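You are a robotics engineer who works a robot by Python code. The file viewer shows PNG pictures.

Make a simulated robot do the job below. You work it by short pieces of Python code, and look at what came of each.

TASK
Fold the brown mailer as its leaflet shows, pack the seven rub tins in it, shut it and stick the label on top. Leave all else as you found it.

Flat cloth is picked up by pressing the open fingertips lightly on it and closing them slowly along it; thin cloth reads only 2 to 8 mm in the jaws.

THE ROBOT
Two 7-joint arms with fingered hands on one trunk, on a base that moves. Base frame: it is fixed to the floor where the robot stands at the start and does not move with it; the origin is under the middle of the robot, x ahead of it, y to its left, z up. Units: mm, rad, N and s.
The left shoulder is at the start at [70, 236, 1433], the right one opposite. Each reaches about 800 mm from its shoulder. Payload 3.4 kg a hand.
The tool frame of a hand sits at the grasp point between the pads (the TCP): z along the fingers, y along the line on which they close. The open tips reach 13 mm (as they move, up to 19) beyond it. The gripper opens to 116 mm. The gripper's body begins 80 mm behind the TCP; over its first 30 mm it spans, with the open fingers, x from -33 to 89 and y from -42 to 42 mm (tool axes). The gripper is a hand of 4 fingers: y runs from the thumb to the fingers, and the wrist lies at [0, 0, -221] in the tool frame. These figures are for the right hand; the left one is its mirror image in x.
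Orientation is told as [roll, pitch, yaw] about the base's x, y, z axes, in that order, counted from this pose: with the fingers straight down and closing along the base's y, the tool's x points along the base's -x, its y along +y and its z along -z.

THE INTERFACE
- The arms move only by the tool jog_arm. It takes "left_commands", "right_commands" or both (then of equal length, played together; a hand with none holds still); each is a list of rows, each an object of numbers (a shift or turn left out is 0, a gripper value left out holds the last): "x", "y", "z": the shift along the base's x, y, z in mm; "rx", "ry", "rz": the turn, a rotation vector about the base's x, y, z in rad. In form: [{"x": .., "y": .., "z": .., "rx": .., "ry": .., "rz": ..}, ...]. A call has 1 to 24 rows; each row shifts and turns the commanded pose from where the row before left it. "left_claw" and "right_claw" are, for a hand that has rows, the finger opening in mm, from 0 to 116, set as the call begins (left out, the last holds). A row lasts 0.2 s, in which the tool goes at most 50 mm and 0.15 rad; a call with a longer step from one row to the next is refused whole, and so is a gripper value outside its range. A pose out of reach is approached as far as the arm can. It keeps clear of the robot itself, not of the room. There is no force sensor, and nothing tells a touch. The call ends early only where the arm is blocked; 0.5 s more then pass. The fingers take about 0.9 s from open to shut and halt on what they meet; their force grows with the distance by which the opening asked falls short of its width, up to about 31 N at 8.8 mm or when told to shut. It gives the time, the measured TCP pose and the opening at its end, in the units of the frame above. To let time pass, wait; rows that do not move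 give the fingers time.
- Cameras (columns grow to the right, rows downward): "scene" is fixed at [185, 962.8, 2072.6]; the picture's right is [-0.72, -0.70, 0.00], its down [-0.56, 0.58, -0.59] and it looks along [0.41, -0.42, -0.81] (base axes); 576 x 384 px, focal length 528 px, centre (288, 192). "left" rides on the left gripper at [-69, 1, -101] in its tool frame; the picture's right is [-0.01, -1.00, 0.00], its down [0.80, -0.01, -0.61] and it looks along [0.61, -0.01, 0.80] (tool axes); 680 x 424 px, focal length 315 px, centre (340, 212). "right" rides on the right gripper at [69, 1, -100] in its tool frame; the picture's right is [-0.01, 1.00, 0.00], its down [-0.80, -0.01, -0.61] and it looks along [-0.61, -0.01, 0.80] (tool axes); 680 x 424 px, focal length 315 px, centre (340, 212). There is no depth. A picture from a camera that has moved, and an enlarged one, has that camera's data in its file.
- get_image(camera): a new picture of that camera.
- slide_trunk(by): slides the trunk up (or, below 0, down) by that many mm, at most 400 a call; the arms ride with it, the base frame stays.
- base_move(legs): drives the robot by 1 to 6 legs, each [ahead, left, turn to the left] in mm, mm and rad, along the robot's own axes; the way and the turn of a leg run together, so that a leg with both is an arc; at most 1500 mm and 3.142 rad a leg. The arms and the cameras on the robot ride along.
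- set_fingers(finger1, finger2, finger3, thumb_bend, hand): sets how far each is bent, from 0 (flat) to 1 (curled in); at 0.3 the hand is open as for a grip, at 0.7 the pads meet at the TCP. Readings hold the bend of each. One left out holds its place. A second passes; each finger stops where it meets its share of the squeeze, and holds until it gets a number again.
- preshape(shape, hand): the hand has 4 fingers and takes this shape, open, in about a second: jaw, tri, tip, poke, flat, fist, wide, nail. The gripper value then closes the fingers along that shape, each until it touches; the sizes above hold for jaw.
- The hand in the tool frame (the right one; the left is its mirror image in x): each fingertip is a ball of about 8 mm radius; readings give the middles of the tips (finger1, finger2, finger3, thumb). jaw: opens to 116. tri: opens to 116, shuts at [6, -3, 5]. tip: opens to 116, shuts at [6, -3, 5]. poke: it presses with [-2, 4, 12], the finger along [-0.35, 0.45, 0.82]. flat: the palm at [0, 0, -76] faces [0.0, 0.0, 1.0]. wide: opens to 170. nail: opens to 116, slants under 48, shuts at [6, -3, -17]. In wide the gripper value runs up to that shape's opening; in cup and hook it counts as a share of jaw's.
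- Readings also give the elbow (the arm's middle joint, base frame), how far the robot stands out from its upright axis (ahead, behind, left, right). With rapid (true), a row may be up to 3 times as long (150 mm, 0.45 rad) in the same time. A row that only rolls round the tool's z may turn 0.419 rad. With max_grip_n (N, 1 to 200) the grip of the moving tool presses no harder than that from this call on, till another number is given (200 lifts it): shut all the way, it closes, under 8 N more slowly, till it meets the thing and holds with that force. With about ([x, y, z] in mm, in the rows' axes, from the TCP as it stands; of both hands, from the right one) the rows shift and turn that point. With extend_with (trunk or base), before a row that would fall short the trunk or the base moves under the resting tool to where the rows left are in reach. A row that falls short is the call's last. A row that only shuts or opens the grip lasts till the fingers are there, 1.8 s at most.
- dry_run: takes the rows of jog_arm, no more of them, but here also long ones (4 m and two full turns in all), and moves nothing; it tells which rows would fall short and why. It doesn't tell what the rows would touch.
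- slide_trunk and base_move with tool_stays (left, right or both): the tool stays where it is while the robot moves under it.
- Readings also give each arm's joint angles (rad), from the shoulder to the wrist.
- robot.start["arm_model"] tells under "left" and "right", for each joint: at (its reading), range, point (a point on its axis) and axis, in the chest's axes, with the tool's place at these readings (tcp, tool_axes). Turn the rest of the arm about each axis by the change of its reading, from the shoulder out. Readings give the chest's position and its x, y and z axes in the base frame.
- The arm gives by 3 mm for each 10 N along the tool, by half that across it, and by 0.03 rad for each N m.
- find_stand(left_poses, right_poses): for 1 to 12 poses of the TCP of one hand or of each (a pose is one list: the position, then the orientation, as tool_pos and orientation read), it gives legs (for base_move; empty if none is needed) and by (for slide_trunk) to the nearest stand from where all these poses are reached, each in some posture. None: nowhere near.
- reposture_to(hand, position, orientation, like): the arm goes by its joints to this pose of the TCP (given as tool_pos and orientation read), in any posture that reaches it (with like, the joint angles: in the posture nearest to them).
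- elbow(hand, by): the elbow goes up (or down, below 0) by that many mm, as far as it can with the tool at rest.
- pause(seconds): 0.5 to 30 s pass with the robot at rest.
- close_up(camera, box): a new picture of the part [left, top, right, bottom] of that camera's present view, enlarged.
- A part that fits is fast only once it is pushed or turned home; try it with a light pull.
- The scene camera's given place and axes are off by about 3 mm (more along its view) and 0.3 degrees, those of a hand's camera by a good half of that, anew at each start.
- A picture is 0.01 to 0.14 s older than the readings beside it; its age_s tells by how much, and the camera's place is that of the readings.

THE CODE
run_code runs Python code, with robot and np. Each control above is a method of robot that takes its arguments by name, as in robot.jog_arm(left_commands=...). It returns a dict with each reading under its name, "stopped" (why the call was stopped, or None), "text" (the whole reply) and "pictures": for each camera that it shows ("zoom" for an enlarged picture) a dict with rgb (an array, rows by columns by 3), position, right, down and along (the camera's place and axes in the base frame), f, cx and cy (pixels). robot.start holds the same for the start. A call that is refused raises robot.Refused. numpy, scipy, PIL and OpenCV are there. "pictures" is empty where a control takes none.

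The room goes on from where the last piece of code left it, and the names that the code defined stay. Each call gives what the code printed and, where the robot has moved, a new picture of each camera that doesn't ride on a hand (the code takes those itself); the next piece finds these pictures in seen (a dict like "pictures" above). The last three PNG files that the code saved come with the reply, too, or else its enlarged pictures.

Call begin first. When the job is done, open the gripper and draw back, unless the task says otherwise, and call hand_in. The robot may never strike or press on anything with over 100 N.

Request:
begin()

```text
The code runs in /workdir/runs/start0.
t: 0.0
left_tool_pos: [397.1, 298.4, 1029.8]
left_orientation: [0.0, 0.002, -0.001]
left_opening: 115.8
left_shape: jaw
left_bend: [0.3, 0.3, 0.3, 0.3]
left_fingertips: [[-19.5, 66.4, 4.3], [18.8, 65.4, 4.7], [18.4, -66.2, 4.7], [-19.1, -65.7, 4.8]]
left_joint angles: [0.145, 0.853, -0.414, 1.929, 0.836, -1.641, 2.11]
left_elbow: [121.8, 434.8, 1252.2]
right_tool_pos: [409.7, -46.7, 1028.5]
right_orientation: [0.0, 0.0, -0.001]
right_opening: 115.9
right_shape: jaw
right_bend: [0.3, 0.3, 0.3, 0.3]
right_fingertips: [[18.5, 65.9, 4.8], [-19.3, 66.0, 4.9], [-18.7, -65.9, 4.8], [19.1, -66.2, 4.8]]
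right_joint angles: [0.78, 0.391, -1.234, 1.688, 0.853, -1.623, -0.422]
right_elbow: [264.0, -317.2, 1253.9]
trunk travel left (down, up): [-940.0, 0.0]
robot x, y, heading: [1.5, -3.2, -0.001]
stands out: [493.0, 263.0, 513.0, 382.0]
chest position: [3.8, 1.6, 1433.0]
chest axes: [[1.0, 0.0, -0.0023], [0.0, 1.0, -0.0008], [0.0023, 0.0008, 1.0]]
at 0 s; pictures: scene
```

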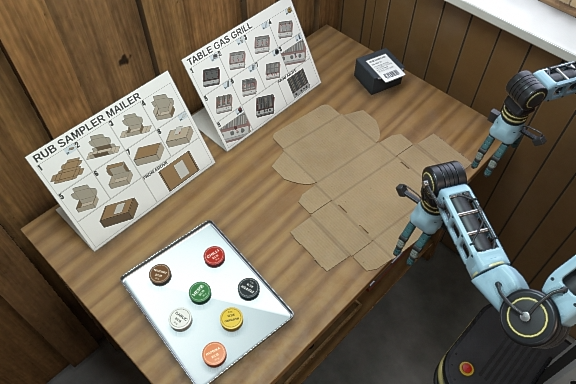

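```python
from PIL import Image
import numpy as np
def save(p,name):
    Image.fromarray(p['rgb']).save(name)
print(robot.start.keys())
r=robot.close_up(camera='scene',box=[20,65,220,255]); save(r['pictures']['zoom'],'a.png'); print(r['pictures']['zoom']['rgb'].shape)
r=robot.close_up(camera='scene',box=[260,90,480,280]); save(r['pictures']['zoom'],'b.png')
r=robot.close_up(camera='scene',box=[330,30,430,110]); save(r['pictures']['zoom'],'c.png')
print(robot.start['arm_model'])
```

```text
dict_keys(['stopped', 'text', 't', 'left_tool_pos', 'left_orientation', 'left_opening', 'left_shape', 'left_bend', 'left_fingertips', 'left_joint angles', 'left_elbow', 'right_tool_pos', 'right_orientation', 'right_opening', 'right_shape', 'right_bend', 'right_fingertips', 'right_joint angles', 'right_elbow', 'trunk travel left (down, up)', 'robot x, y, heading', 'stands out', 'chest position', 'chest axes', 'pictures', 'arm_model'])
(384, 576, 3)
{'left': {'at': [0.14451, 0.85294, -0.41417, 1.92859, 0.83566, -1.64026, 2.10958], 'range': [[-1.15192, 2.96706], [-0.40143, 2.56563], [-2.56563, 2.56563], [0.03491, 2.51327], [-2.86234, 2.86234], [-2.00713, 2.00713], [-3.00197, 3.00197]], 'point': [[66.8, 168.0, 0.4], [66.8, 234.9, 0.4], [74.7, 296.7, -52.9], [120.3, 433.5, -182.1], [215.6, 401.3, -194.2], [392.2, 295.7, -179.4], [392.4, 295.8, -234.4]], 'axis': [[0.0, -1.0, -0.0008], [0.9893, -0.0001, 0.1462], [-0.0962, -0.7538, 0.65], [-0.2973, -0.6015, -0.7415], [-0.8561, 0.5118, -0.0719], [-0.513, -0.8584, -0.0024], [-0.0034, -0.0008, 1.0]], 'slides': [False, False, False, False, False, False, False], 'tcp': [393.0, 295.9, -400.8], 'tool_axes': [[-1.0, -0.0001, -0.0034], [-0.0001, 1.0, 0.0008], [0.0034, 0.0008, -1.0]]}, 'right': {'at': [0.77929, 0.39095, -1.2336, 1.68756, 0.85294, -1.62368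, -0.42237], 'range': [[-1.15192, 2.96706], [-0.40143, 2.56563], [-2.56563, 2.56563], [0.03491, 2.51327], [-2.86234, 2.86234], [-2.00713, 2.00713], [-3.00197, 3.00197]], 'point': [[66.8, -170.4, 0.1], [66.8, -237.3, 0.0], [120.2, -268.5, -53.8], [258.9, -316.4, -180.1], [318.8, -235.8, -193.5], [403.2, -47.9, -182.2], [403.4, -47.8, -237.2]], 'axis': [[0.0, -1.0, -0.0008], [-0.7098, 0.0006, -0.7044], [0.6513, -0.3806, -0.6565], [0.5809, -0.3066, 0.754], [0.4091, 0.9108, 0.0551], [0.9121, -0.4098, 0.003], [0.0037, 0.0009, -1.0]], 'slides': [False, False, False, False, False, False, False], 'tcp': [404.0, -47.7, -403.6], 'tool_axes': [[-1.0, -0.0001, -0.0037], [-0.0001, 1.0, 0.0009], [0.0037, 0.0009, -1.0]]}}
at 0 s; pictures: a.png, b.png, c.png
```

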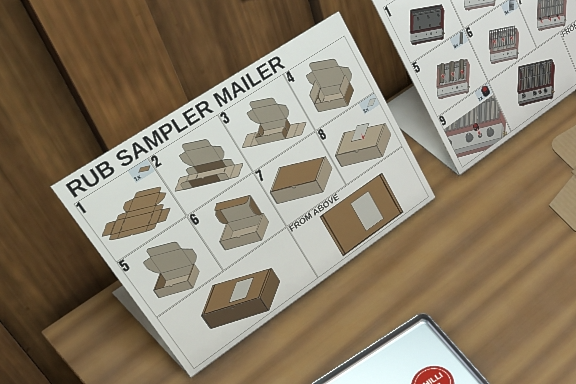

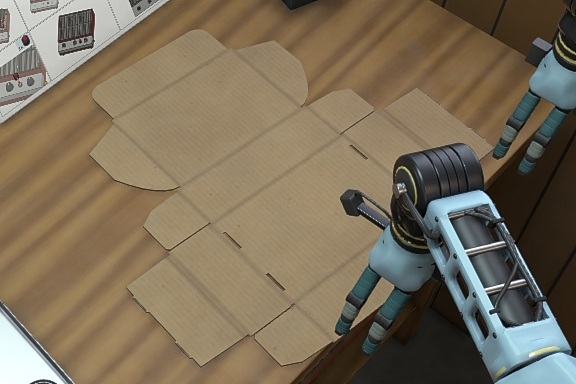

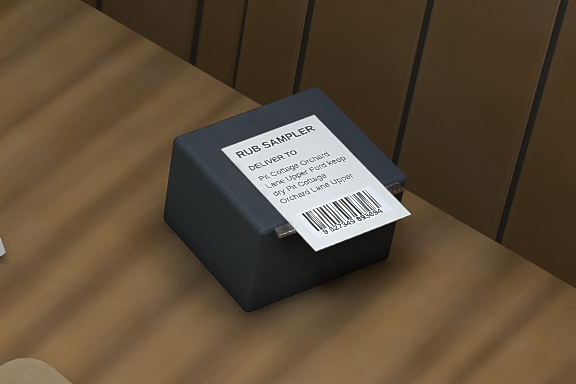

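```python
import cv2
for c in ['left','right']:
    r=robot.get_image(camera=c); save(r['pictures'][c],c+'.png'); print({k:v for k,v in r['pictures'][c].items() if k!='rgb'})
ims=[]
for b in [[35,130,131,194],[105,85,201,149],[55,165,151,229],[125,120,221,184]]:
    r=robot.close_up(camera='scene',box=b); ims.append(r['pictures']['zoom']['rgb'])
Image.fromarray(np.vstack([np.hstack(ims[:2]),np.hstack(ims[2:])])).save('a.png')
```

```text
{'position': array([ 466.4,  298.4, 1128.9]), 'right': array([ 7.9e-03, -1.0e+00,  1.0e-04]), 'down': array([-0.7945, -0.0062,  0.6072]), 'along': array([-0.6072, -0.0049, -0.7946]), 'f': 315.1, 'cx': 340.0, 'cy': 212.0, 'age_s': 0.129}
{'position': array([ 339.7,  -45.3, 1129. ]), 'right': array([ 0.01  ,  1.    , -0.0015]), 'down': array([ 0.7952, -0.007 ,  0.6063]), 'along': array([ 0.6063, -0.0072, -0.7952]), 'f': 315.1, 'cx': 340.0, 'cy': 212.0, 'age_s': 0.128}
at 0 s; pictures: left.png, right.png, a.png
```

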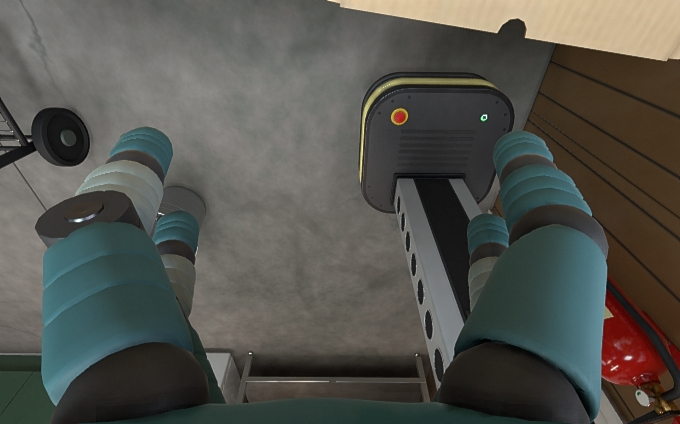

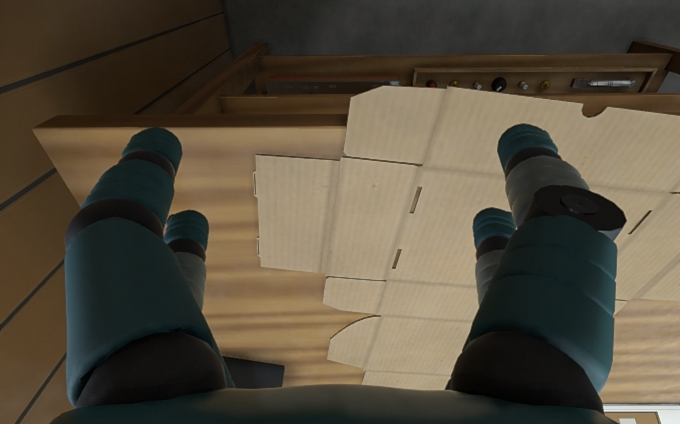

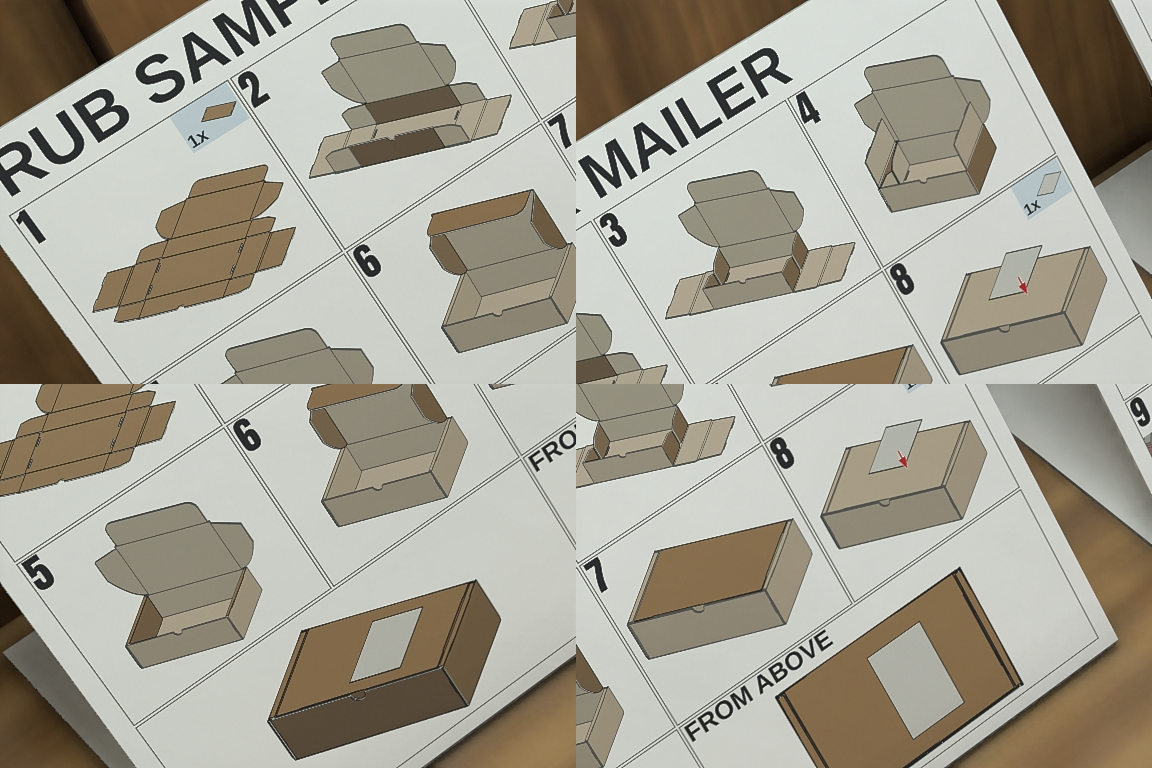

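```python
import cv2, time
from scipy.spatial.transform import Rotation as Rot
np.set_printoptions(precision=1,suppress=True,linewidth=160)
def ray(p,u,v):
    d=np.array(p['along'])+np.array(p['right'])*(u-p['cx'])/p['f']+np.array(p['down'])*(v-p['cy'])/p['f']
    return np.array(p['position'],float),d/np.linalg.norm(d)
def onz(p,u,v,z):
    o,d=ray(p,u,v); return o+d*(z-o[2])/d[2]
def proj(p,X):
    d=np.array(X,float)-p['position']; 
    z=d@p['along']; return np.stack([p['cx']+p['f']*(d@p['right'])/z,p['cy']+p['f']*(d@p['down'])/z],-1)
def tri(*obs):
    A=np.zeros((3,3));b=np.zeros(3);rs=[]
    for p,u,v in obs:
        o,d=ray(p,u,v);M=np.eye(3)-np.outer(d,d);A+=M;b+=M@o;rs.append((o,M))
    X=np.linalg.solve(A,b);return X,[round(float(np.linalg.norm(M@(X-o))),1) for o,M in rs]
def img(c): return robot.get_image(camera=c)['pictures'][c]
def zoom(c,box): return robot.close_up(camera=c,box=[float(x) for x in box])['pictures']['zoom']
S0=img('scene');R0=img('right')
Z1=zoom('scene',[380,120,476,184]);Z2=zoom('right',[230,70,470,310])
save(Z1,'a.png');save(Z2,'b.png')
print({k:v for k,v in Z1.items() if k!='rgb'},Z2['rgb'].shape)
print({k:v for k,v in Z2.items() if k!='rgb'})
```

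```text
{'position': array([ 185. ,  962.8, 2072.6]), 'right': array([-0.7, -0.7,  0. ]), 'down': array([-0.6,  0.6, -0.6]), 'along': array([ 0.4, -0.4, -0.8]), 'f': 3165.1, 'cx': -552.0, 'cy': 432.0, 'age_s': 0.126} (424, 680, 3)
{'position': array([ 339.7,  -45.3, 1129. ]), 'right': array([ 0.,  1., -0.]), 'down': array([ 0.8, -0. ,  0.6]), 'along': array([ 0.6, -0. , -0.8]), 'f': 556.7, 'cx': 322.3, 'cy': 250.9, 'age_s': 0.128}
at 0 s; pictures: a.png, b.png
```

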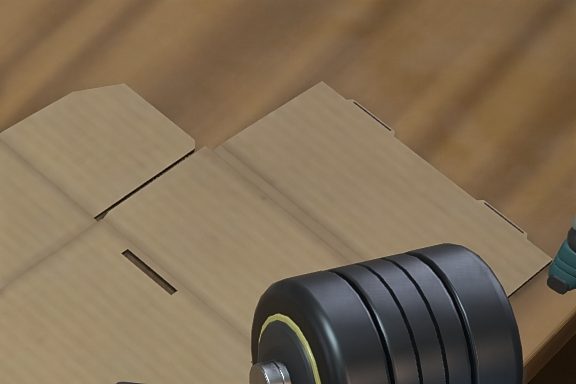

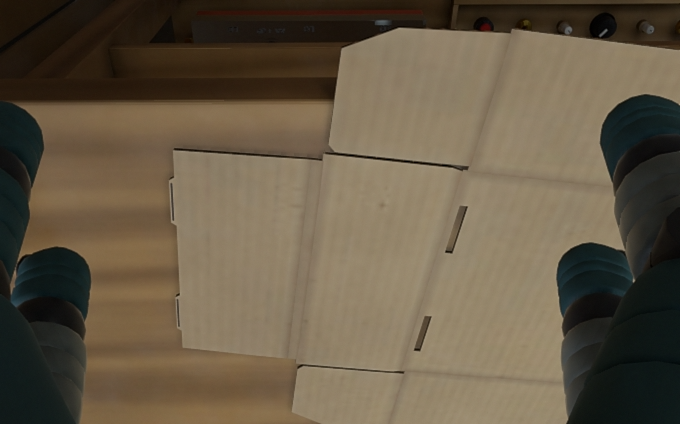

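```python
print(tri((Z1,323,81),(Z2,183,347)))
print(tri((Z1,553,260),(Z2,174,150)))
print(tri((Z1,124,251),(Z2,418,350)))
print(tri((Z1,175,293),(Z2,428,317)))
print(tri((Z1,206,148),(Z2,298,365)))
def ortho(p,z,x0,x1,y0,y1,s=2,grid=50):
    # top view: up = +x, left=+y
    H=int((x1-x0)*s);W=int((y1-y0)*s)
    xs=x1-(np.arange(H)+.5)/s;ys=y1-(np.arange(W)+.5)/s
    X=np.stack([np.repeat(xs[:,None],W,1),np.repeat(ys[None],H,0),np.full((H,W),float(z))],-1)
    uv=proj(p,X).astype(np.float32)
    behind=((X-p['position'])@p['along'])<1
    uv[behind]=-10
    o=cv2.remap(p['rgb'],uv[...,0]-.5,uv[...,1]-.5,cv2.INTER_CUBIC)
    return o
def gridon(o,x0,x1,y0,y1,s,grid=50):
    o=o.copy();ov=o.copy()
    for x in range(int(np.ceil(x0/grid)*grid),int(x1)+1,grid):
        v=int((x1-x)*s);cv2.line(ov,(0,v),(o.shape[1],v),(0,255,255),1)
    for y in range(int(np.ceil(y0/grid)*grid),int(y1)+1,grid):
        u=int((y1-y)*s);cv2.line(ov,(u,0),(u,o.shape[0]),(0,255,255),1)
    o=cv2.addWeighted(o,.75,ov,.25,0)
    for x in range(int(np.ceil(x0/grid)*grid),int(x1)+1,grid):
        cv2.putText(o,str(x),(2,int((x1-x)*s)-2),0,.4,(255,255,0),1)
    for y in range(int(np.ceil(y0/grid)*grid),int(y1)+1,grid):
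        cv2.putText(o,str(y),(int((y1-y)*s)+2,12),0,.4,(255,255,0),1)
    return o
```

```text
(array([ 631.9, -147.9,  858.3]), [1.4, 1.4])
(array([ 480.2, -128.2,  857.5]), [2.4, 2.4])
(array([635. ,  17.7, 860.9]), [2.3, 2.3])
(array([601.4,  21.5, 861.6]), [1.6, 1.6])
(array([647.3, -66.6, 861.4]), [0.7, 0.7])
at 0 s; pictures: none, as the robot has not moved
```

```python
def mosaic(cam,z,x0,x1,y0,y1,s,tiles):
    out=None
    for b in tiles:
        p=zoom(cam,b);o=ortho(p,z,x0,x1,y0,y1,s)
        m=ortho(dict(p,rgb=np.full_like(p['rgb'],255)),z,x0,x1,y0,y1,s)[...,0]>254
        m=cv2.erode(m.astype(np.uint8),np.ones((5,5)))>0
        if out is None: out=o
        out[m]=o[m]
    return out
o=ortho(S0,860,350,1200,-400,1100,.8)
Image.fromarray(gridon(o,350,1200,-400,1100,.8,100)).save('a.png')
o=mosaic('scene',861,380,980,-200,450,1.7,[[260,90,404,186],[350,110,494,206],[260,180,404,276],[350,190,494,286]])
Image.fromarray(gridon(o,380,980,-200,450,1.7,50)).save('b.png')
```

```text
at 0 s; pictures: a.png, b.png
```

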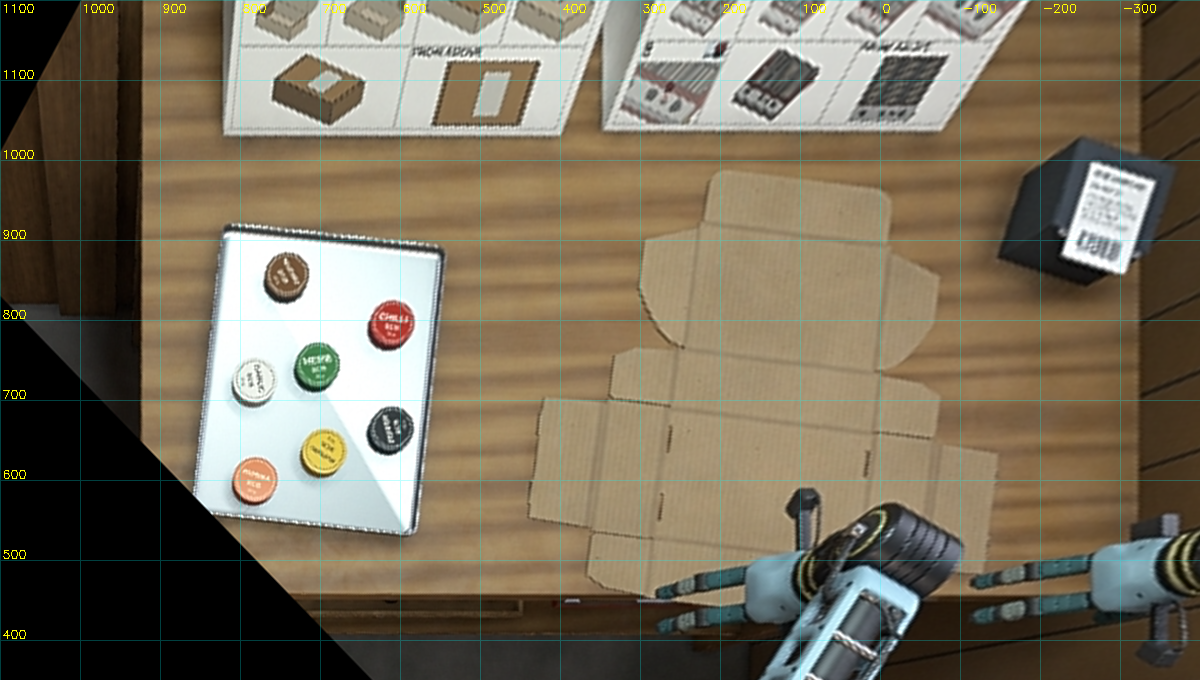

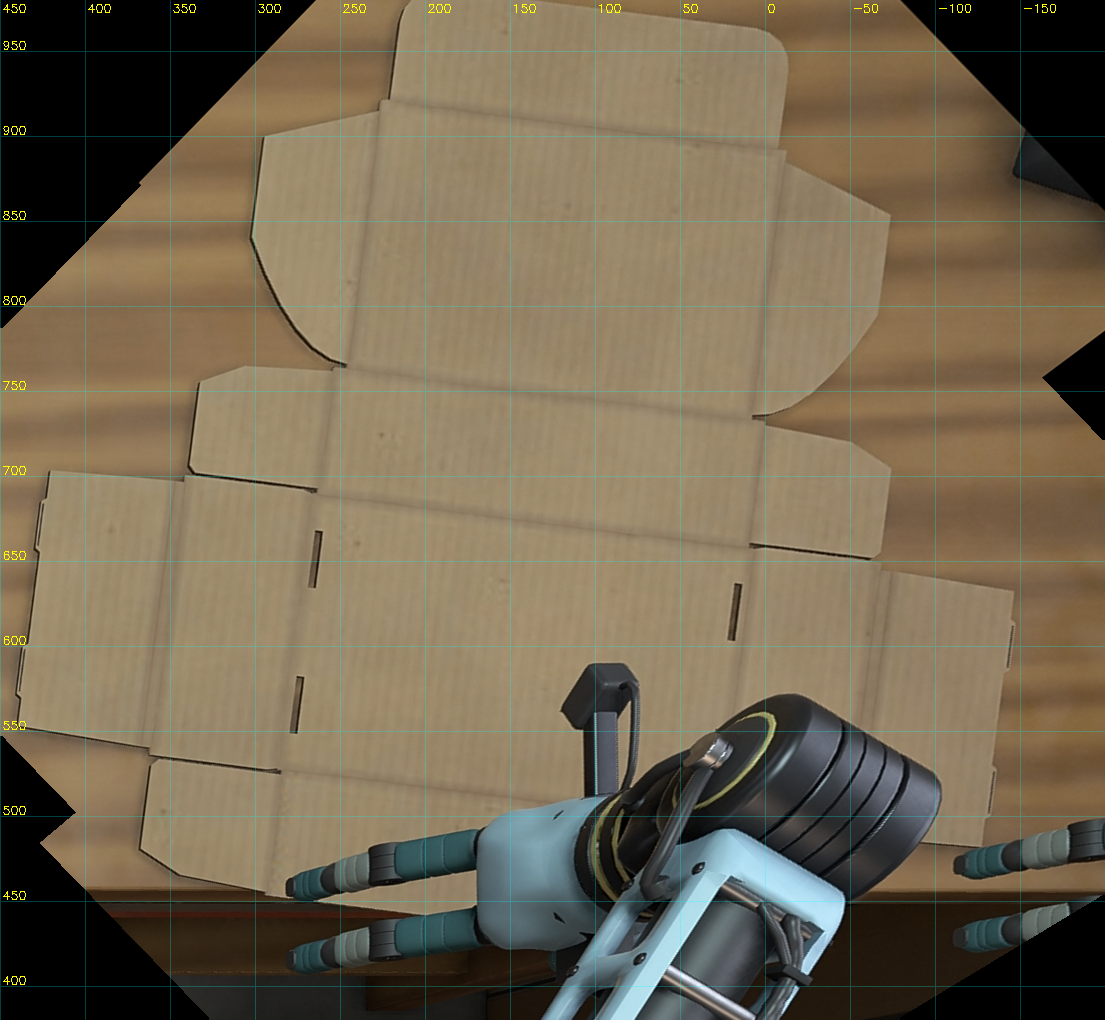

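```python
def st(r,h=('left','right')):
    if isinstance(h,str):h=[h]
    if r.get('stopped'):print('STOPPED',r['stopped'])
    for a in h:
        print(a,'pos',r[a+'_tool_pos'],'ori',r[a+'_orientation'],'open',r[a+'_opening'],'q',np.round(r[a+'_joint angles'],2).tolist(),'elb',r[a+'_elbow'])
# turn the left hand side-on for the scene camera is not needed; look at it from the right hand's side later
ims=[]
for sh,cl in [('jaw',116),('jaw',0),('nail',48),('nail',0),('poke',None),('flat',None),('tip',0),('wide',None)]:
    r=robot.preshape(shape=sh,hand='right')
    if cl is not None: r=robot.jog_arm(right_commands=[{}],right_claw=cl)
    print(sh,cl,r['right_opening'],r['right_bend'],r['right_fingertips'],r['t'])
    z=zoom('scene',[455,95,551,185]);im=z['rgb'][:,100:480].copy();cv2.putText(im,f'{sh} {cl}',(5,20),0,.7,(255,255,0),2);ims.append(im)
Image.fromarray(np.vstack([np.hstack(ims[:4]),np.hstack(ims[4:])])).save('a.png')
r=robot.preshape(shape='jaw',hand='right');print(r['text'])
```

```text
jaw 116 115.9 [0.3, 0.3, 0.3, 0.3] [[18.5, 65.9, 4.8], [-19.3, 66.0, 4.9], [-18.7, -65.9, 4.8], [19.1, -66.2, 4.8]] 2.0
jaw 0 0.1 [0.7, 0.71, 0.71, 0.7] [[18.6, 8.5, 4.7], [-19.2, 6.0, 4.7], [-18.9, -6.0, 5.0], [18.4, -4.6, 5.1]] 7.5
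nail 48 47.1 [0.59, 0.59, 0.59, 0.48] [[19.4, 27.4, -14.3], [-18.4, 27.4, -13.5], [-18.1, -27.6, -13.6], [18.9, -28.1, -13.9]] 10.5
nail 0 0.0 [0.76, 0.77, 0.77, 0.57] [[19.1, 7.2, -18.1], [-19.7, 5.3, -18.5], [-19.0, -5.1, -17.7], [18.5, -3.3, -18.5]] 16.2
poke None 0.0 [0.73, 0.73, 0.73, 0.23] [[18.4, 11.3, -17.6], [-19.3, 11.8, -19.2], [-19.5, -12.4, -19.1], [2.9, 2.3, 6.2]] 17.8
flat None 0.0 [0.59, 0.64, 0.64, 0.0] [[19.1, 20.1, 14.8], [-19.0, 11.4, 13.2], [-19.6, -11.2, 13.3], [9.3, 19.9, 2.0]] 18.7
tip 0 0.0 [0.7, 0.71, 0.71, 0.7] [[19.6, 6.4, 4.9], [-19.7, 4.9, 3.7], [-19.1, -5.7, 4.8], [18.6, -3.0, 4.0]] 24.2
wide None 168.5 [0.02, 0.04, 0.04, 0.0] [[18.5, 89.6, -8.5], [-19.0, 89.1, -8.7], [-19.5, -88.9, -9.2], [18.5, -92.3, -11.1]] 25.1
t: 26.0
left_tool_pos: [397.6, 298.5, 1030.0]
left_orientation: [-0.002, 0.002, -0.001]
left_opening: 115.8
left_shape: jaw
left_bend: [0.3, 0.3, 0.3, 0.3]
left_fingertips: [[-19.5, 66.4, 4.3], [18.8, 65.4, 4.7], [18.4, -66.2, 4.7], [-19.1, -65.7, 4.8]]
left_joint angles: [0.147, 0.852, -0.414, 1.927, 0.838, -1.642, 2.108]
left_elbow: [125.3, 432.5, 1252.8]
right_tool_pos: [407.2, -47.2, 1028.6]
right_orientation: [-0.002, 0.001, -0.001]
right_opening: 115.5
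right_shape: jaw
right_bend: [0.29, 0.28, 0.28, 0.31]
right_fingertips: [[19.1, 67.1, 3.9], [-19.1, 66.7, 4.0], [-19.3, -67.6, 3.7], [19.9, -67.3, 3.5]]
right_joint angles: [0.778, 0.396, -1.232, 1.695, 0.855, -1.627, -0.421]
right_elbow: [262.4, -318.0, 1253.1]
trunk travel left (down, up): [-940.0, 0.0]
robot x, y, heading: [1.5, -3.2, -0.001]
stands out: [494.0, 263.0, 513.0, 383.0]
chest position: [3.8, 1.6, 1433.0]
chest axes: [[1.0, 0.0, -0.0023], [0.0, 1.0, -0.0008], [0.0023, 0.0008, 1.0]]
at 26 s; pictures: scene, a.png
```

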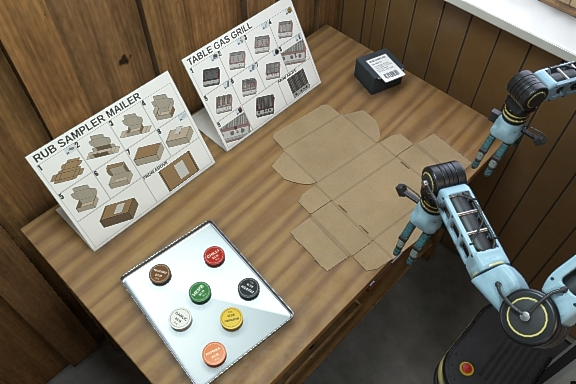

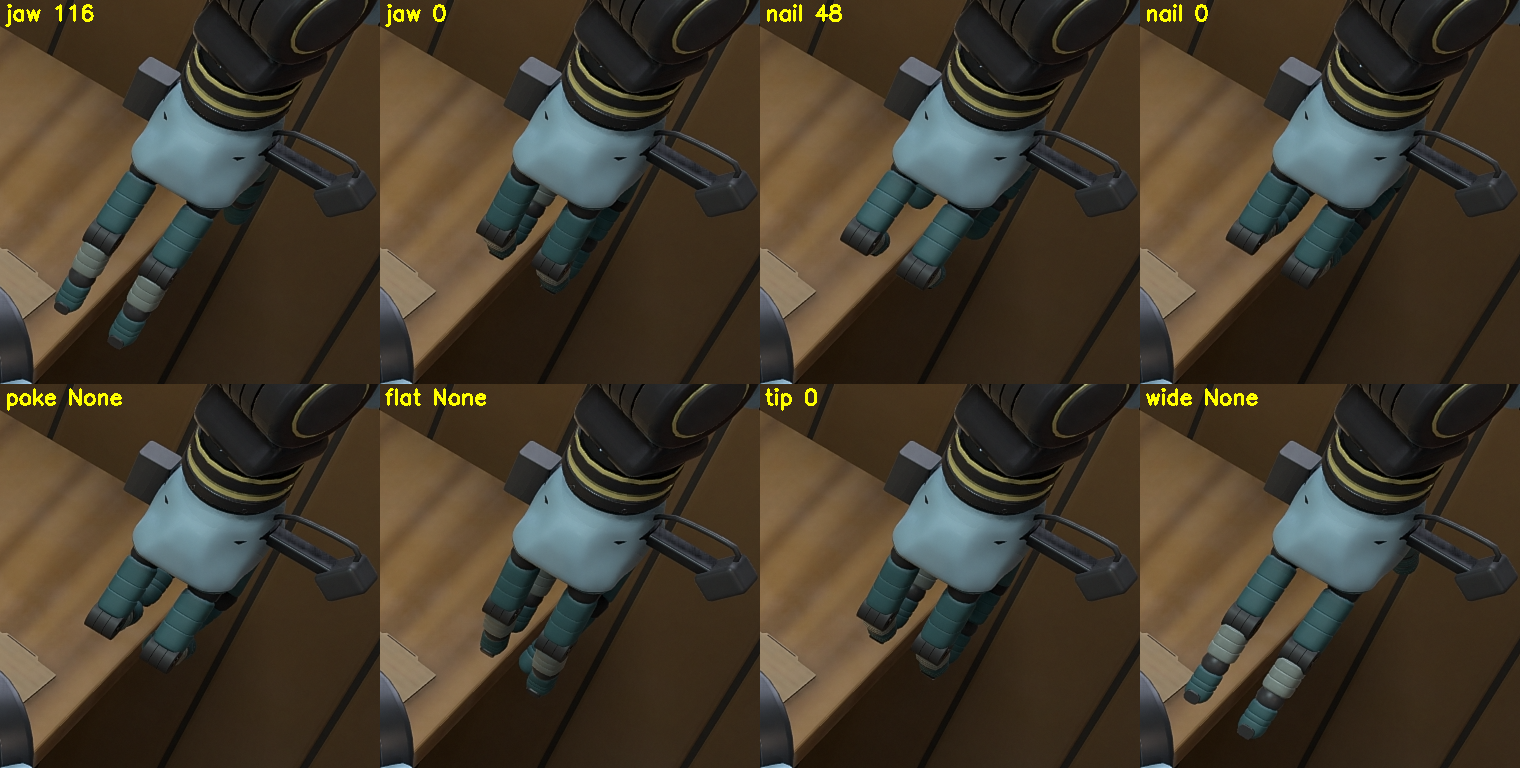

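```python
R0m=np.diag([-1.,1,-1])
def Rof(o): return Rot.from_euler('xyz',o).as_matrix()@R0m
def oriof(R): return Rot.from_matrix(R@R0m).as_euler('xyz')
def rv(v): return Rot.from_rotvec(v).as_matrix()
LAST=[None]
CMD={}
def upd(r): LAST[0]=r; return r
def meas(h,r=None):
    r=r or LAST[0]; return np.array(r[h+'_tool_pos'],float),Rof(r[h+'_orientation'])
def sync(h=None):
    for a in ([h] if h else ['left','right']): CMD[a]=meas(a)
def tips(h,r=None):
    r=r or LAST[0];p,R=meas(h,r);return p+np.array(r[h+'_fingertips'])@R.T
upd(r);sync()
def interp(a,b,n):
    w=Rot.from_matrix(b[1]@a[1].T).as_rotvec()
    return [(a[0]+(b[0]-a[0])*k/n,rv(w*k/n)@a[1]) for k in range(1,n+1)]
def nsteps(a,b,v,w):
    return max(1,int(np.ceil(np.linalg.norm(b[0]-a[0])/v-1e-6)),int(np.ceil(Rot.from_matrix(b[1]@a[1].T).magnitude()/w-1e-6)))
def rowsof(a,seq):
    out=[]
    for b in seq:
        d=b[0]-a[0];w=Rot.from_matrix(b[1]@a[1].T).as_rotvec()
        out.append(dict(x=float(d[0]),y=float(d[1]),z=float(d[2]),rx=float(w[0]),ry=float(w[1]),rz=float(w[2])));a=b
    return out
def move(left=None,right=None,v=35,w=0.13,lc=None,rc=None,grip=None,quiet=False,**kw):
    """left/right: a pose (p,R) or list of poses (equal length if both); p or R may be None"""
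    W={}
    for h,t in (('left',left),('right',right)):
        if t is None: continue
        if isinstance(t,tuple): t=[t]
        cur=CMD[h];L=[]
        for p,R in t:
            cur=(cur[0] if p is None else np.array(p,float),cur[1] if R is None else np.array(R));L.append(cur)
        W[h]=L
    N=max(len(x) for x in W.values())
    for h in W: W[h]=W[h]+[W[h][-1]]*(N-len(W[h]))
    seq={h:[] for h in W};cur={h:CMD[h] for h in W}
    for i in range(N):
        n=max(nsteps(cur[h],W[h][i],v,w) for h in W)
        for h in W: seq[h]+=interp(cur[h],W[h][i],n);cur[h]=W[h][i]
    M=len(next(iter(seq.values())))
    for s in range(0,M,24):
        a=dict(kw)
        for h in W: a[h+'_commands']=rowsof(CMD[h],seq[h][s:s+24])
        if s==0:
            if lc is not None:a['left_claw']=lc
            if rc is not None:a['right_claw']=rc
            if grip is not None:a['max_grip_n']=grip
        r=upd(robot.jog_arm(**a))
        for h in W: CMD[h]=seq[h][min(s+24,M)-1]
        if r.get('stopped'):
            print('STOPPED:',r['stopped']);print(r['text'][:600])
            for h in W: sync(h)
            raise RuntimeError('stopped')
    if not quiet:
        for h in W: rep(h)
    return r
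def rep(h):
    r=LAST[0];p,R=meas(h)
    e=Rot.from_matrix(R@CMD[h][1].T).as_rotvec()
    print(h,'pos',p,'err',p-CMD[h][0],'aerr(deg)',np.degrees(e),'open',r[h+'_opening'],'q',np.round(r[h+'_joint angles'],2).tolist(),'elb',np.round(r[h+'_elbow']).tolist())
def claw(h,c,grip=None):
    a={h+'_commands':[{}],h+'_claw':c}
    if grip is not None:a['max_grip_n']=grip
    r=upd(robot.jog_arm(**a));return r[h+'_opening']
def shape(h,s): return upd(robot.preshape(shape=s,hand=h))
def planeview(p,o,ex,ey,a0,a1,b0,b1,s=3):
    W=int((a1-a0)*s);H=int((b1-b0)*s)
    A=a0+(np.arange(W)+.5)/s;B=b0+(np.arange(H)+.5)/s
    X=np.array(o)+A[None,:,None]*np.array(ex)+B[:,None,None]*np.array(ey)
    uv=proj(p,X).astype(np.float32)
    return cv2.remap(p['rgb'],uv[...,0]-.5,uv[...,1]-.5,cv2.INTER_CUBIC)
def zoomat(cam,X,half,base=None):
    base=base or (S0 if cam=='scene' else img(cam))
    u,v=proj(base,X);H,W=base['rgb'].shape[:2];hw=half*W/H
    u=np.clip(u,hw,W-hw);v=np.clip(v,half,H-half)
    return zoom(cam,[u-hw,v-half,u+hw,v+half])
move(left=([400,298,1080],Rof([0,0,-np.pi/2])))
move(left=(None,Rof([0,0.5,-np.pi/2])))
p,R=meas('left');print(R)
save(zoomat('scene',p-R[:,2]*60,45),'a.png')
```

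```text
left pos [ 400.8  296.4 1080.1] err [ 0.8 -1.6  0.1] aerr(deg) [-0.3 -0.1  0. ] open 115.8 q [0.34, 1.05, -0.58, 2.02, 1.06, -1.62, 0.67] elb [143.0, 466.0, 1301.0]
left pos [ 399.   295.7 1080.4] err [-1.  -2.3  0.4] aerr(deg) [ 0.1 -0.1  0.2] open 115.8 q [0.61, 0.83, -0.98, 1.98, 0.63, -2.02, 0.87] elb [197.0, 421.0, 1275.0]
[[-0.   1.   0. ]
 [ 0.9  0.   0.5]
 [ 0.5  0.  -0.9]]
at 31 s; pictures: scene, a.png
```

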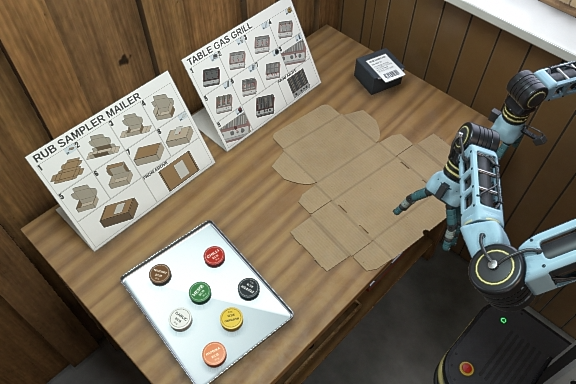

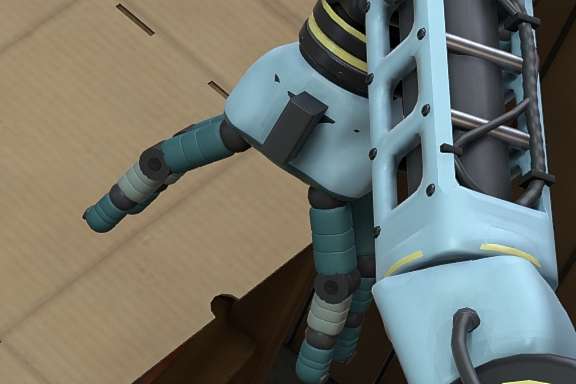

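```python
def handview(label):
    p,R=meas('left');z=zoomat('scene',p-R[:,2]*45,40)
    s=2
    o=planeview(z,p+R[:,0]*19,R[:,1],R[:,2],-100,100,-130,30,s).copy()
    ov=o.copy()
    for a in range(-100,101,20): cv2.line(ov,((a+100)*s,0),((a+100)*s,400),(255,255,0) if a else (255,0,0),1)
    for b in range(-120,31,20): cv2.line(ov,(0,(b+130)*s),(400,(b+130)*s),(255,255,0) if b else (255,0,0),1)
    o=cv2.addWeighted(o,.75,ov,.25,0)
    cv2.putText(o,label,(5,20),0,.6,(255,255,255),2);return o
ims=[]
for sh,cl in [('jaw',116),('jaw',60),('jaw',20),('jaw',0),('nail',48),('nail',0),('poke',None),('flat',None),('fist',None)]:
    if sh!='jaw' and not(sh=='nail' and cl==0): shape('left',sh)
    if cl is not None: claw('left',cl)
    r=upd(robot.pause(seconds=.5))
    print(sh,cl,r['left_opening'],r['left_bend'],r['left_fingertips'],r['t'])
    ims.append(handview(f'{sh} {cl}'))
Image.fromarray(np.vstack([np.hstack(ims[:3]),np.hstack(ims[3:6]),np.hstack(ims[6:])])).save('a.png')
r=shape('left','jaw')
```

```text
jaw 116 115.8 [0.3, 0.3, 0.3, 0.3] [[-19.5, 66.4, 4.3], [18.8, 65.4, 4.7], [18.4, -66.2, 4.7], [-19.1, -65.7, 4.8]] 31.9
jaw 60 59.6 [0.49, 0.49, 0.49, 0.5] [[-18.8, 37.7, 6.0], [19.5, 37.9, 5.0], [18.9, -38.1, 5.4], [-18.6, -38.5, 5.8]] 34.2
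jaw 20 19.1 [0.63, 0.63, 0.63, 0.63] [[-18.3, 18.5, 4.4], [19.4, 17.9, 5.2], [19.6, -18.2, 5.1], [-19.4, -18.1, 5.0]] 35.9
jaw 0 0.0 [0.71, 0.72, 0.72, 0.72] [[-18.6, 6.3, 4.3], [18.8, 5.2, 3.8], [19.0, -5.2, 4.5], [-19.4, -2.7, 3.0]] 37.9
nail 48 48.4 [0.58, 0.58, 0.58, 0.48] [[-18.5, 28.1, -13.9], [18.6, 29.4, -13.1], [19.2, -29.3, -13.8], [-19.4, -27.6, -12.6]] 41.3
nail 0 0.0 [0.77, 0.77, 0.77, 0.57] [[-19.0, 4.8, -18.1], [19.5, 4.6, -19.0], [19.0, -5.3, -18.9], [-18.3, -3.9, -17.3]] 44.1
poke None 0.0 [0.73, 0.73, 0.73, 0.24] [[-18.2, 13.1, -20.9], [19.0, 12.5, -20.7], [19.3, -13.0, -21.4], [-0.9, 0.6, 6.4]] 46.2
flat None 0.0 [0.58, 0.63, 0.63, 0.0] [[-18.5, 18.5, 14.1], [19.4, 11.4, 12.8], [18.1, -11.6, 12.9], [-9.0, 17.2, 3.0]] 47.6
fist None 0.0 [0.79, 0.7, 0.7, 0.7] [[-19.1, -14.3, 1.6], [19.7, 3.6, 9.3], [18.9, -5.1, 9.3], [-7.8, -2.4, 5.2]] 49.0
at 50 s; pictures: scene, a.png
```

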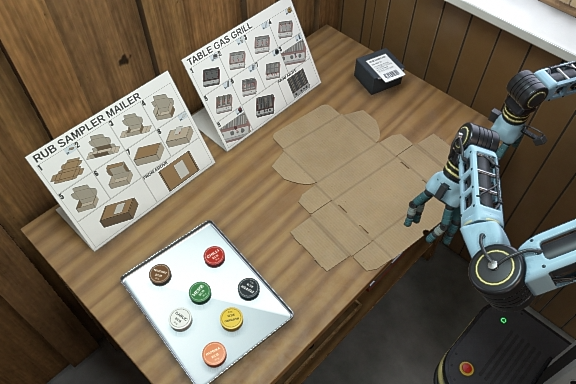

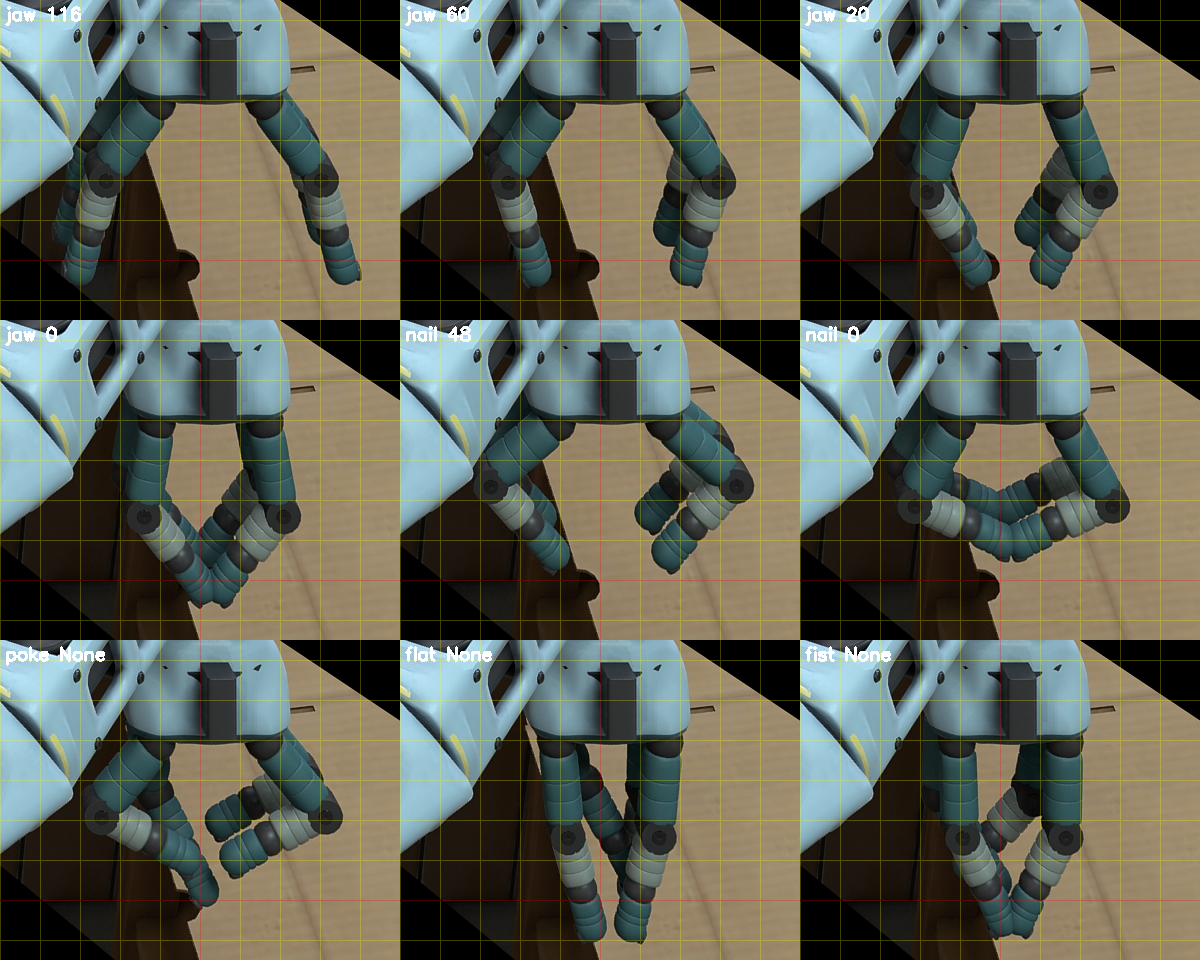

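```python
move(left=([400,330,1080],Rof([0,0,-np.pi/2])))
# leaflet corners in the scene picture
def z2s(u,v): return (20+100+(u-288)*190/384, 65+95+(v-192)*190/384)
src=np.float32([z2s(51,187),z2s(338,12),z2s(435,197),z2s(192,377)])
Wd,Hd=1600,1130
Hm=cv2.getPerspectiveTransform(np.float32([[0,0],[Wd,0],[Wd,Hd],[0,Hd]]),src)
U,V=np.meshgrid(np.arange(Wd)+.5,np.arange(Hd)+.5)
P=np.stack([U,V,np.ones_like(U)],-1)@Hm.T;P=P[...,:2]/P[...,2:]
out=np.zeros((Hd,Wd,3),np.uint8)
for l in [20,80,130]:
  for t in [65,110,155,195]:
    z=zoom('scene',[l,t,l+96,t+64]);k=z['f']/S0['f']
    u=((P[...,0]-288)*k+z['cx']).astype(np.float32);v=((P[...,1]-192)*k+z['cy']).astype(np.float32)
    m=(u>3)&(u<573)&(v>3)&(v<381)
    o=cv2.remap(z['rgb'],u-.5,v-.5,cv2.INTER_CUBIC);out[m]=o[m]
Image.fromarray(out).save('a.png')
```

```text
left pos [ 399.1  328.9 1081.1] err [-0.9 -1.1  1.1] aerr(deg) [-0.1 -0.1 -0. ] open 115.8 q [0.37, 1.19, -0.63, 2.0, 1.15, -1.51, 0.62] elb [134.0, 484.0, 1332.0]
at 51 s; pictures: scene, a.png
```

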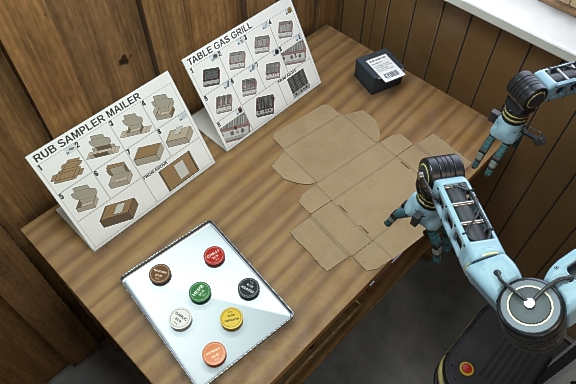

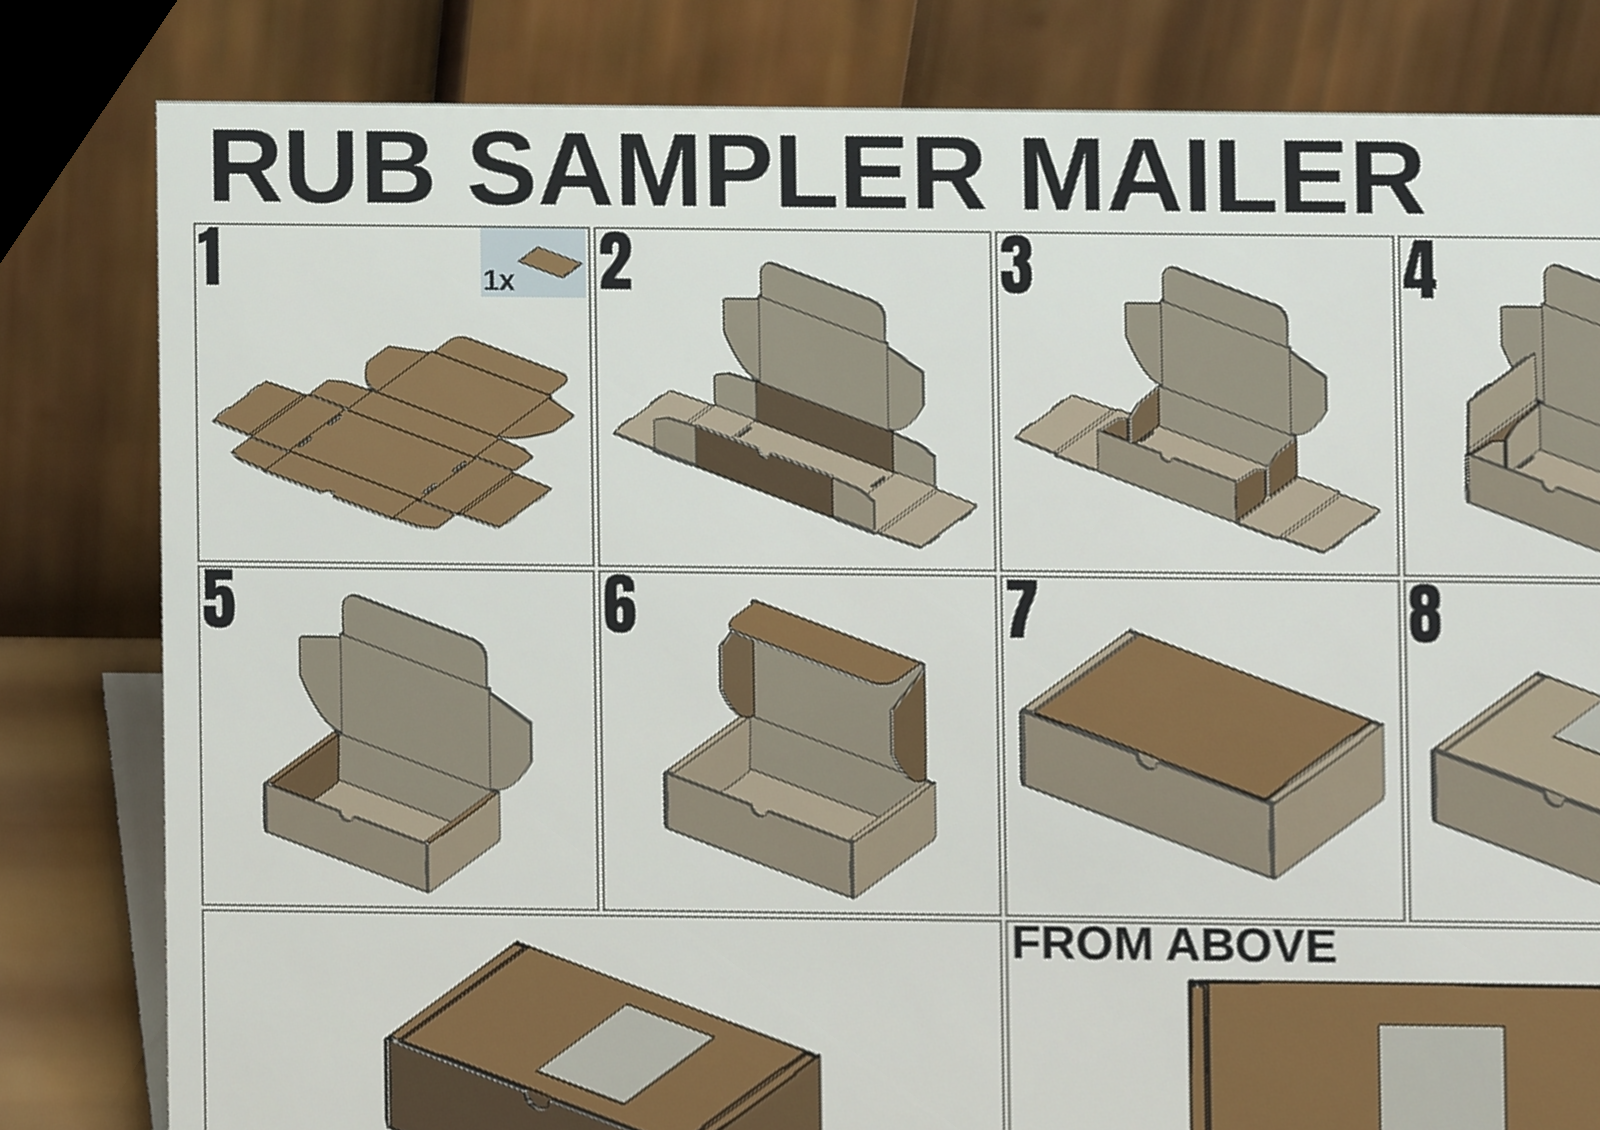

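```python
src2=src+np.float32([22.5,0])
Hm=cv2.getPerspectiveTransform(np.float32([[0,0],[Wd,0],[Wd,Hd],[0,Hd]]),src2)
P=np.stack([U,V,np.ones_like(U)],-1)@Hm.T;P=P[...,:2]/P[...,2:]
out=np.zeros((Hd,Wd,3),np.uint8)
for l in [20,80,130]:
  for t in [65,110,155,195]:
    z=zoom('scene',[l,t,l+96,t+64]);k=z['f']/S0['f']
    u=((P[...,0]-288)*k+z['cx']).astype(np.float32);v=((P[...,1]-192)*k+z['cy']).astype(np.float32)
    m=(u>3)&(u<573)&(v>3)&(v<381)
    o=cv2.remap(z['rgb'],u-.5,v-.5,cv2.INTER_CUBIC);out[m]=o[m]
Image.fromarray(out).save('a.png')
```

```text
at 51 s; pictures: a.png
```

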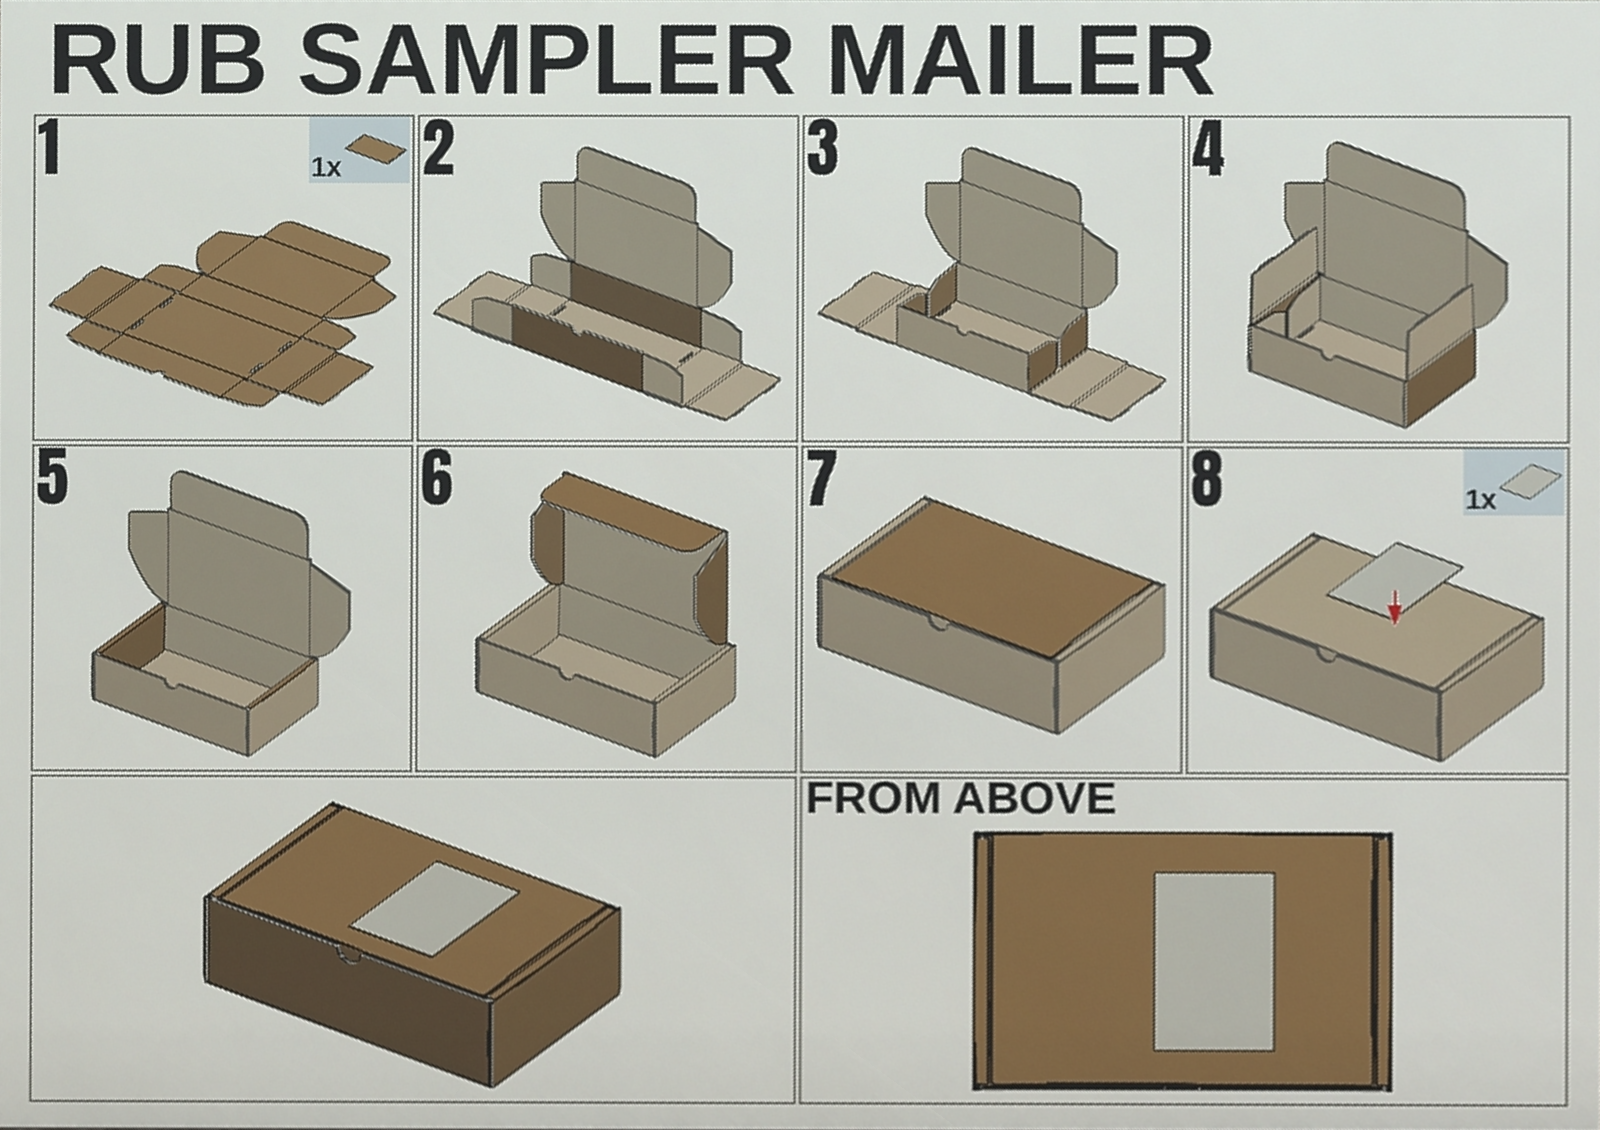

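```python
move(left=([380,300,1080],Rof([0,0,-np.pi])))
move(right=([330,-80,1080],Rof([0,0.3,0])))
L=img('left');Rr=img('right')
Image.fromarray(np.vstack([L['rgb'][::-1,::-1],Rr['rgb'][::-1,::-1]])).save('a.png')
save(zoom('scene',[300,220,546,384]),'b.png')
```

```text
left pos [ 379.8  299.7 1080.2] err [-0.2 -0.3  0.2] aerr(deg) [-0.2  0.1  0.1] open 115.8 q [0.46, 1.22, -0.77, 2.09, 1.15, -1.48, -0.82] elb [139.0, 485.0, 1338.0]
right pos [ 331.   -79.5 1079.7] err [ 1.   0.5 -0.3] aerr(deg) [ 0.1 -0.3 -0.1] open 115.1 q [0.81, 0.54, -1.19, 1.9, 1.22, -1.8, -0.33] elb [256.0, -354.0, 1270.0]
at 56 s; pictures: scene, a.png, b.png
```

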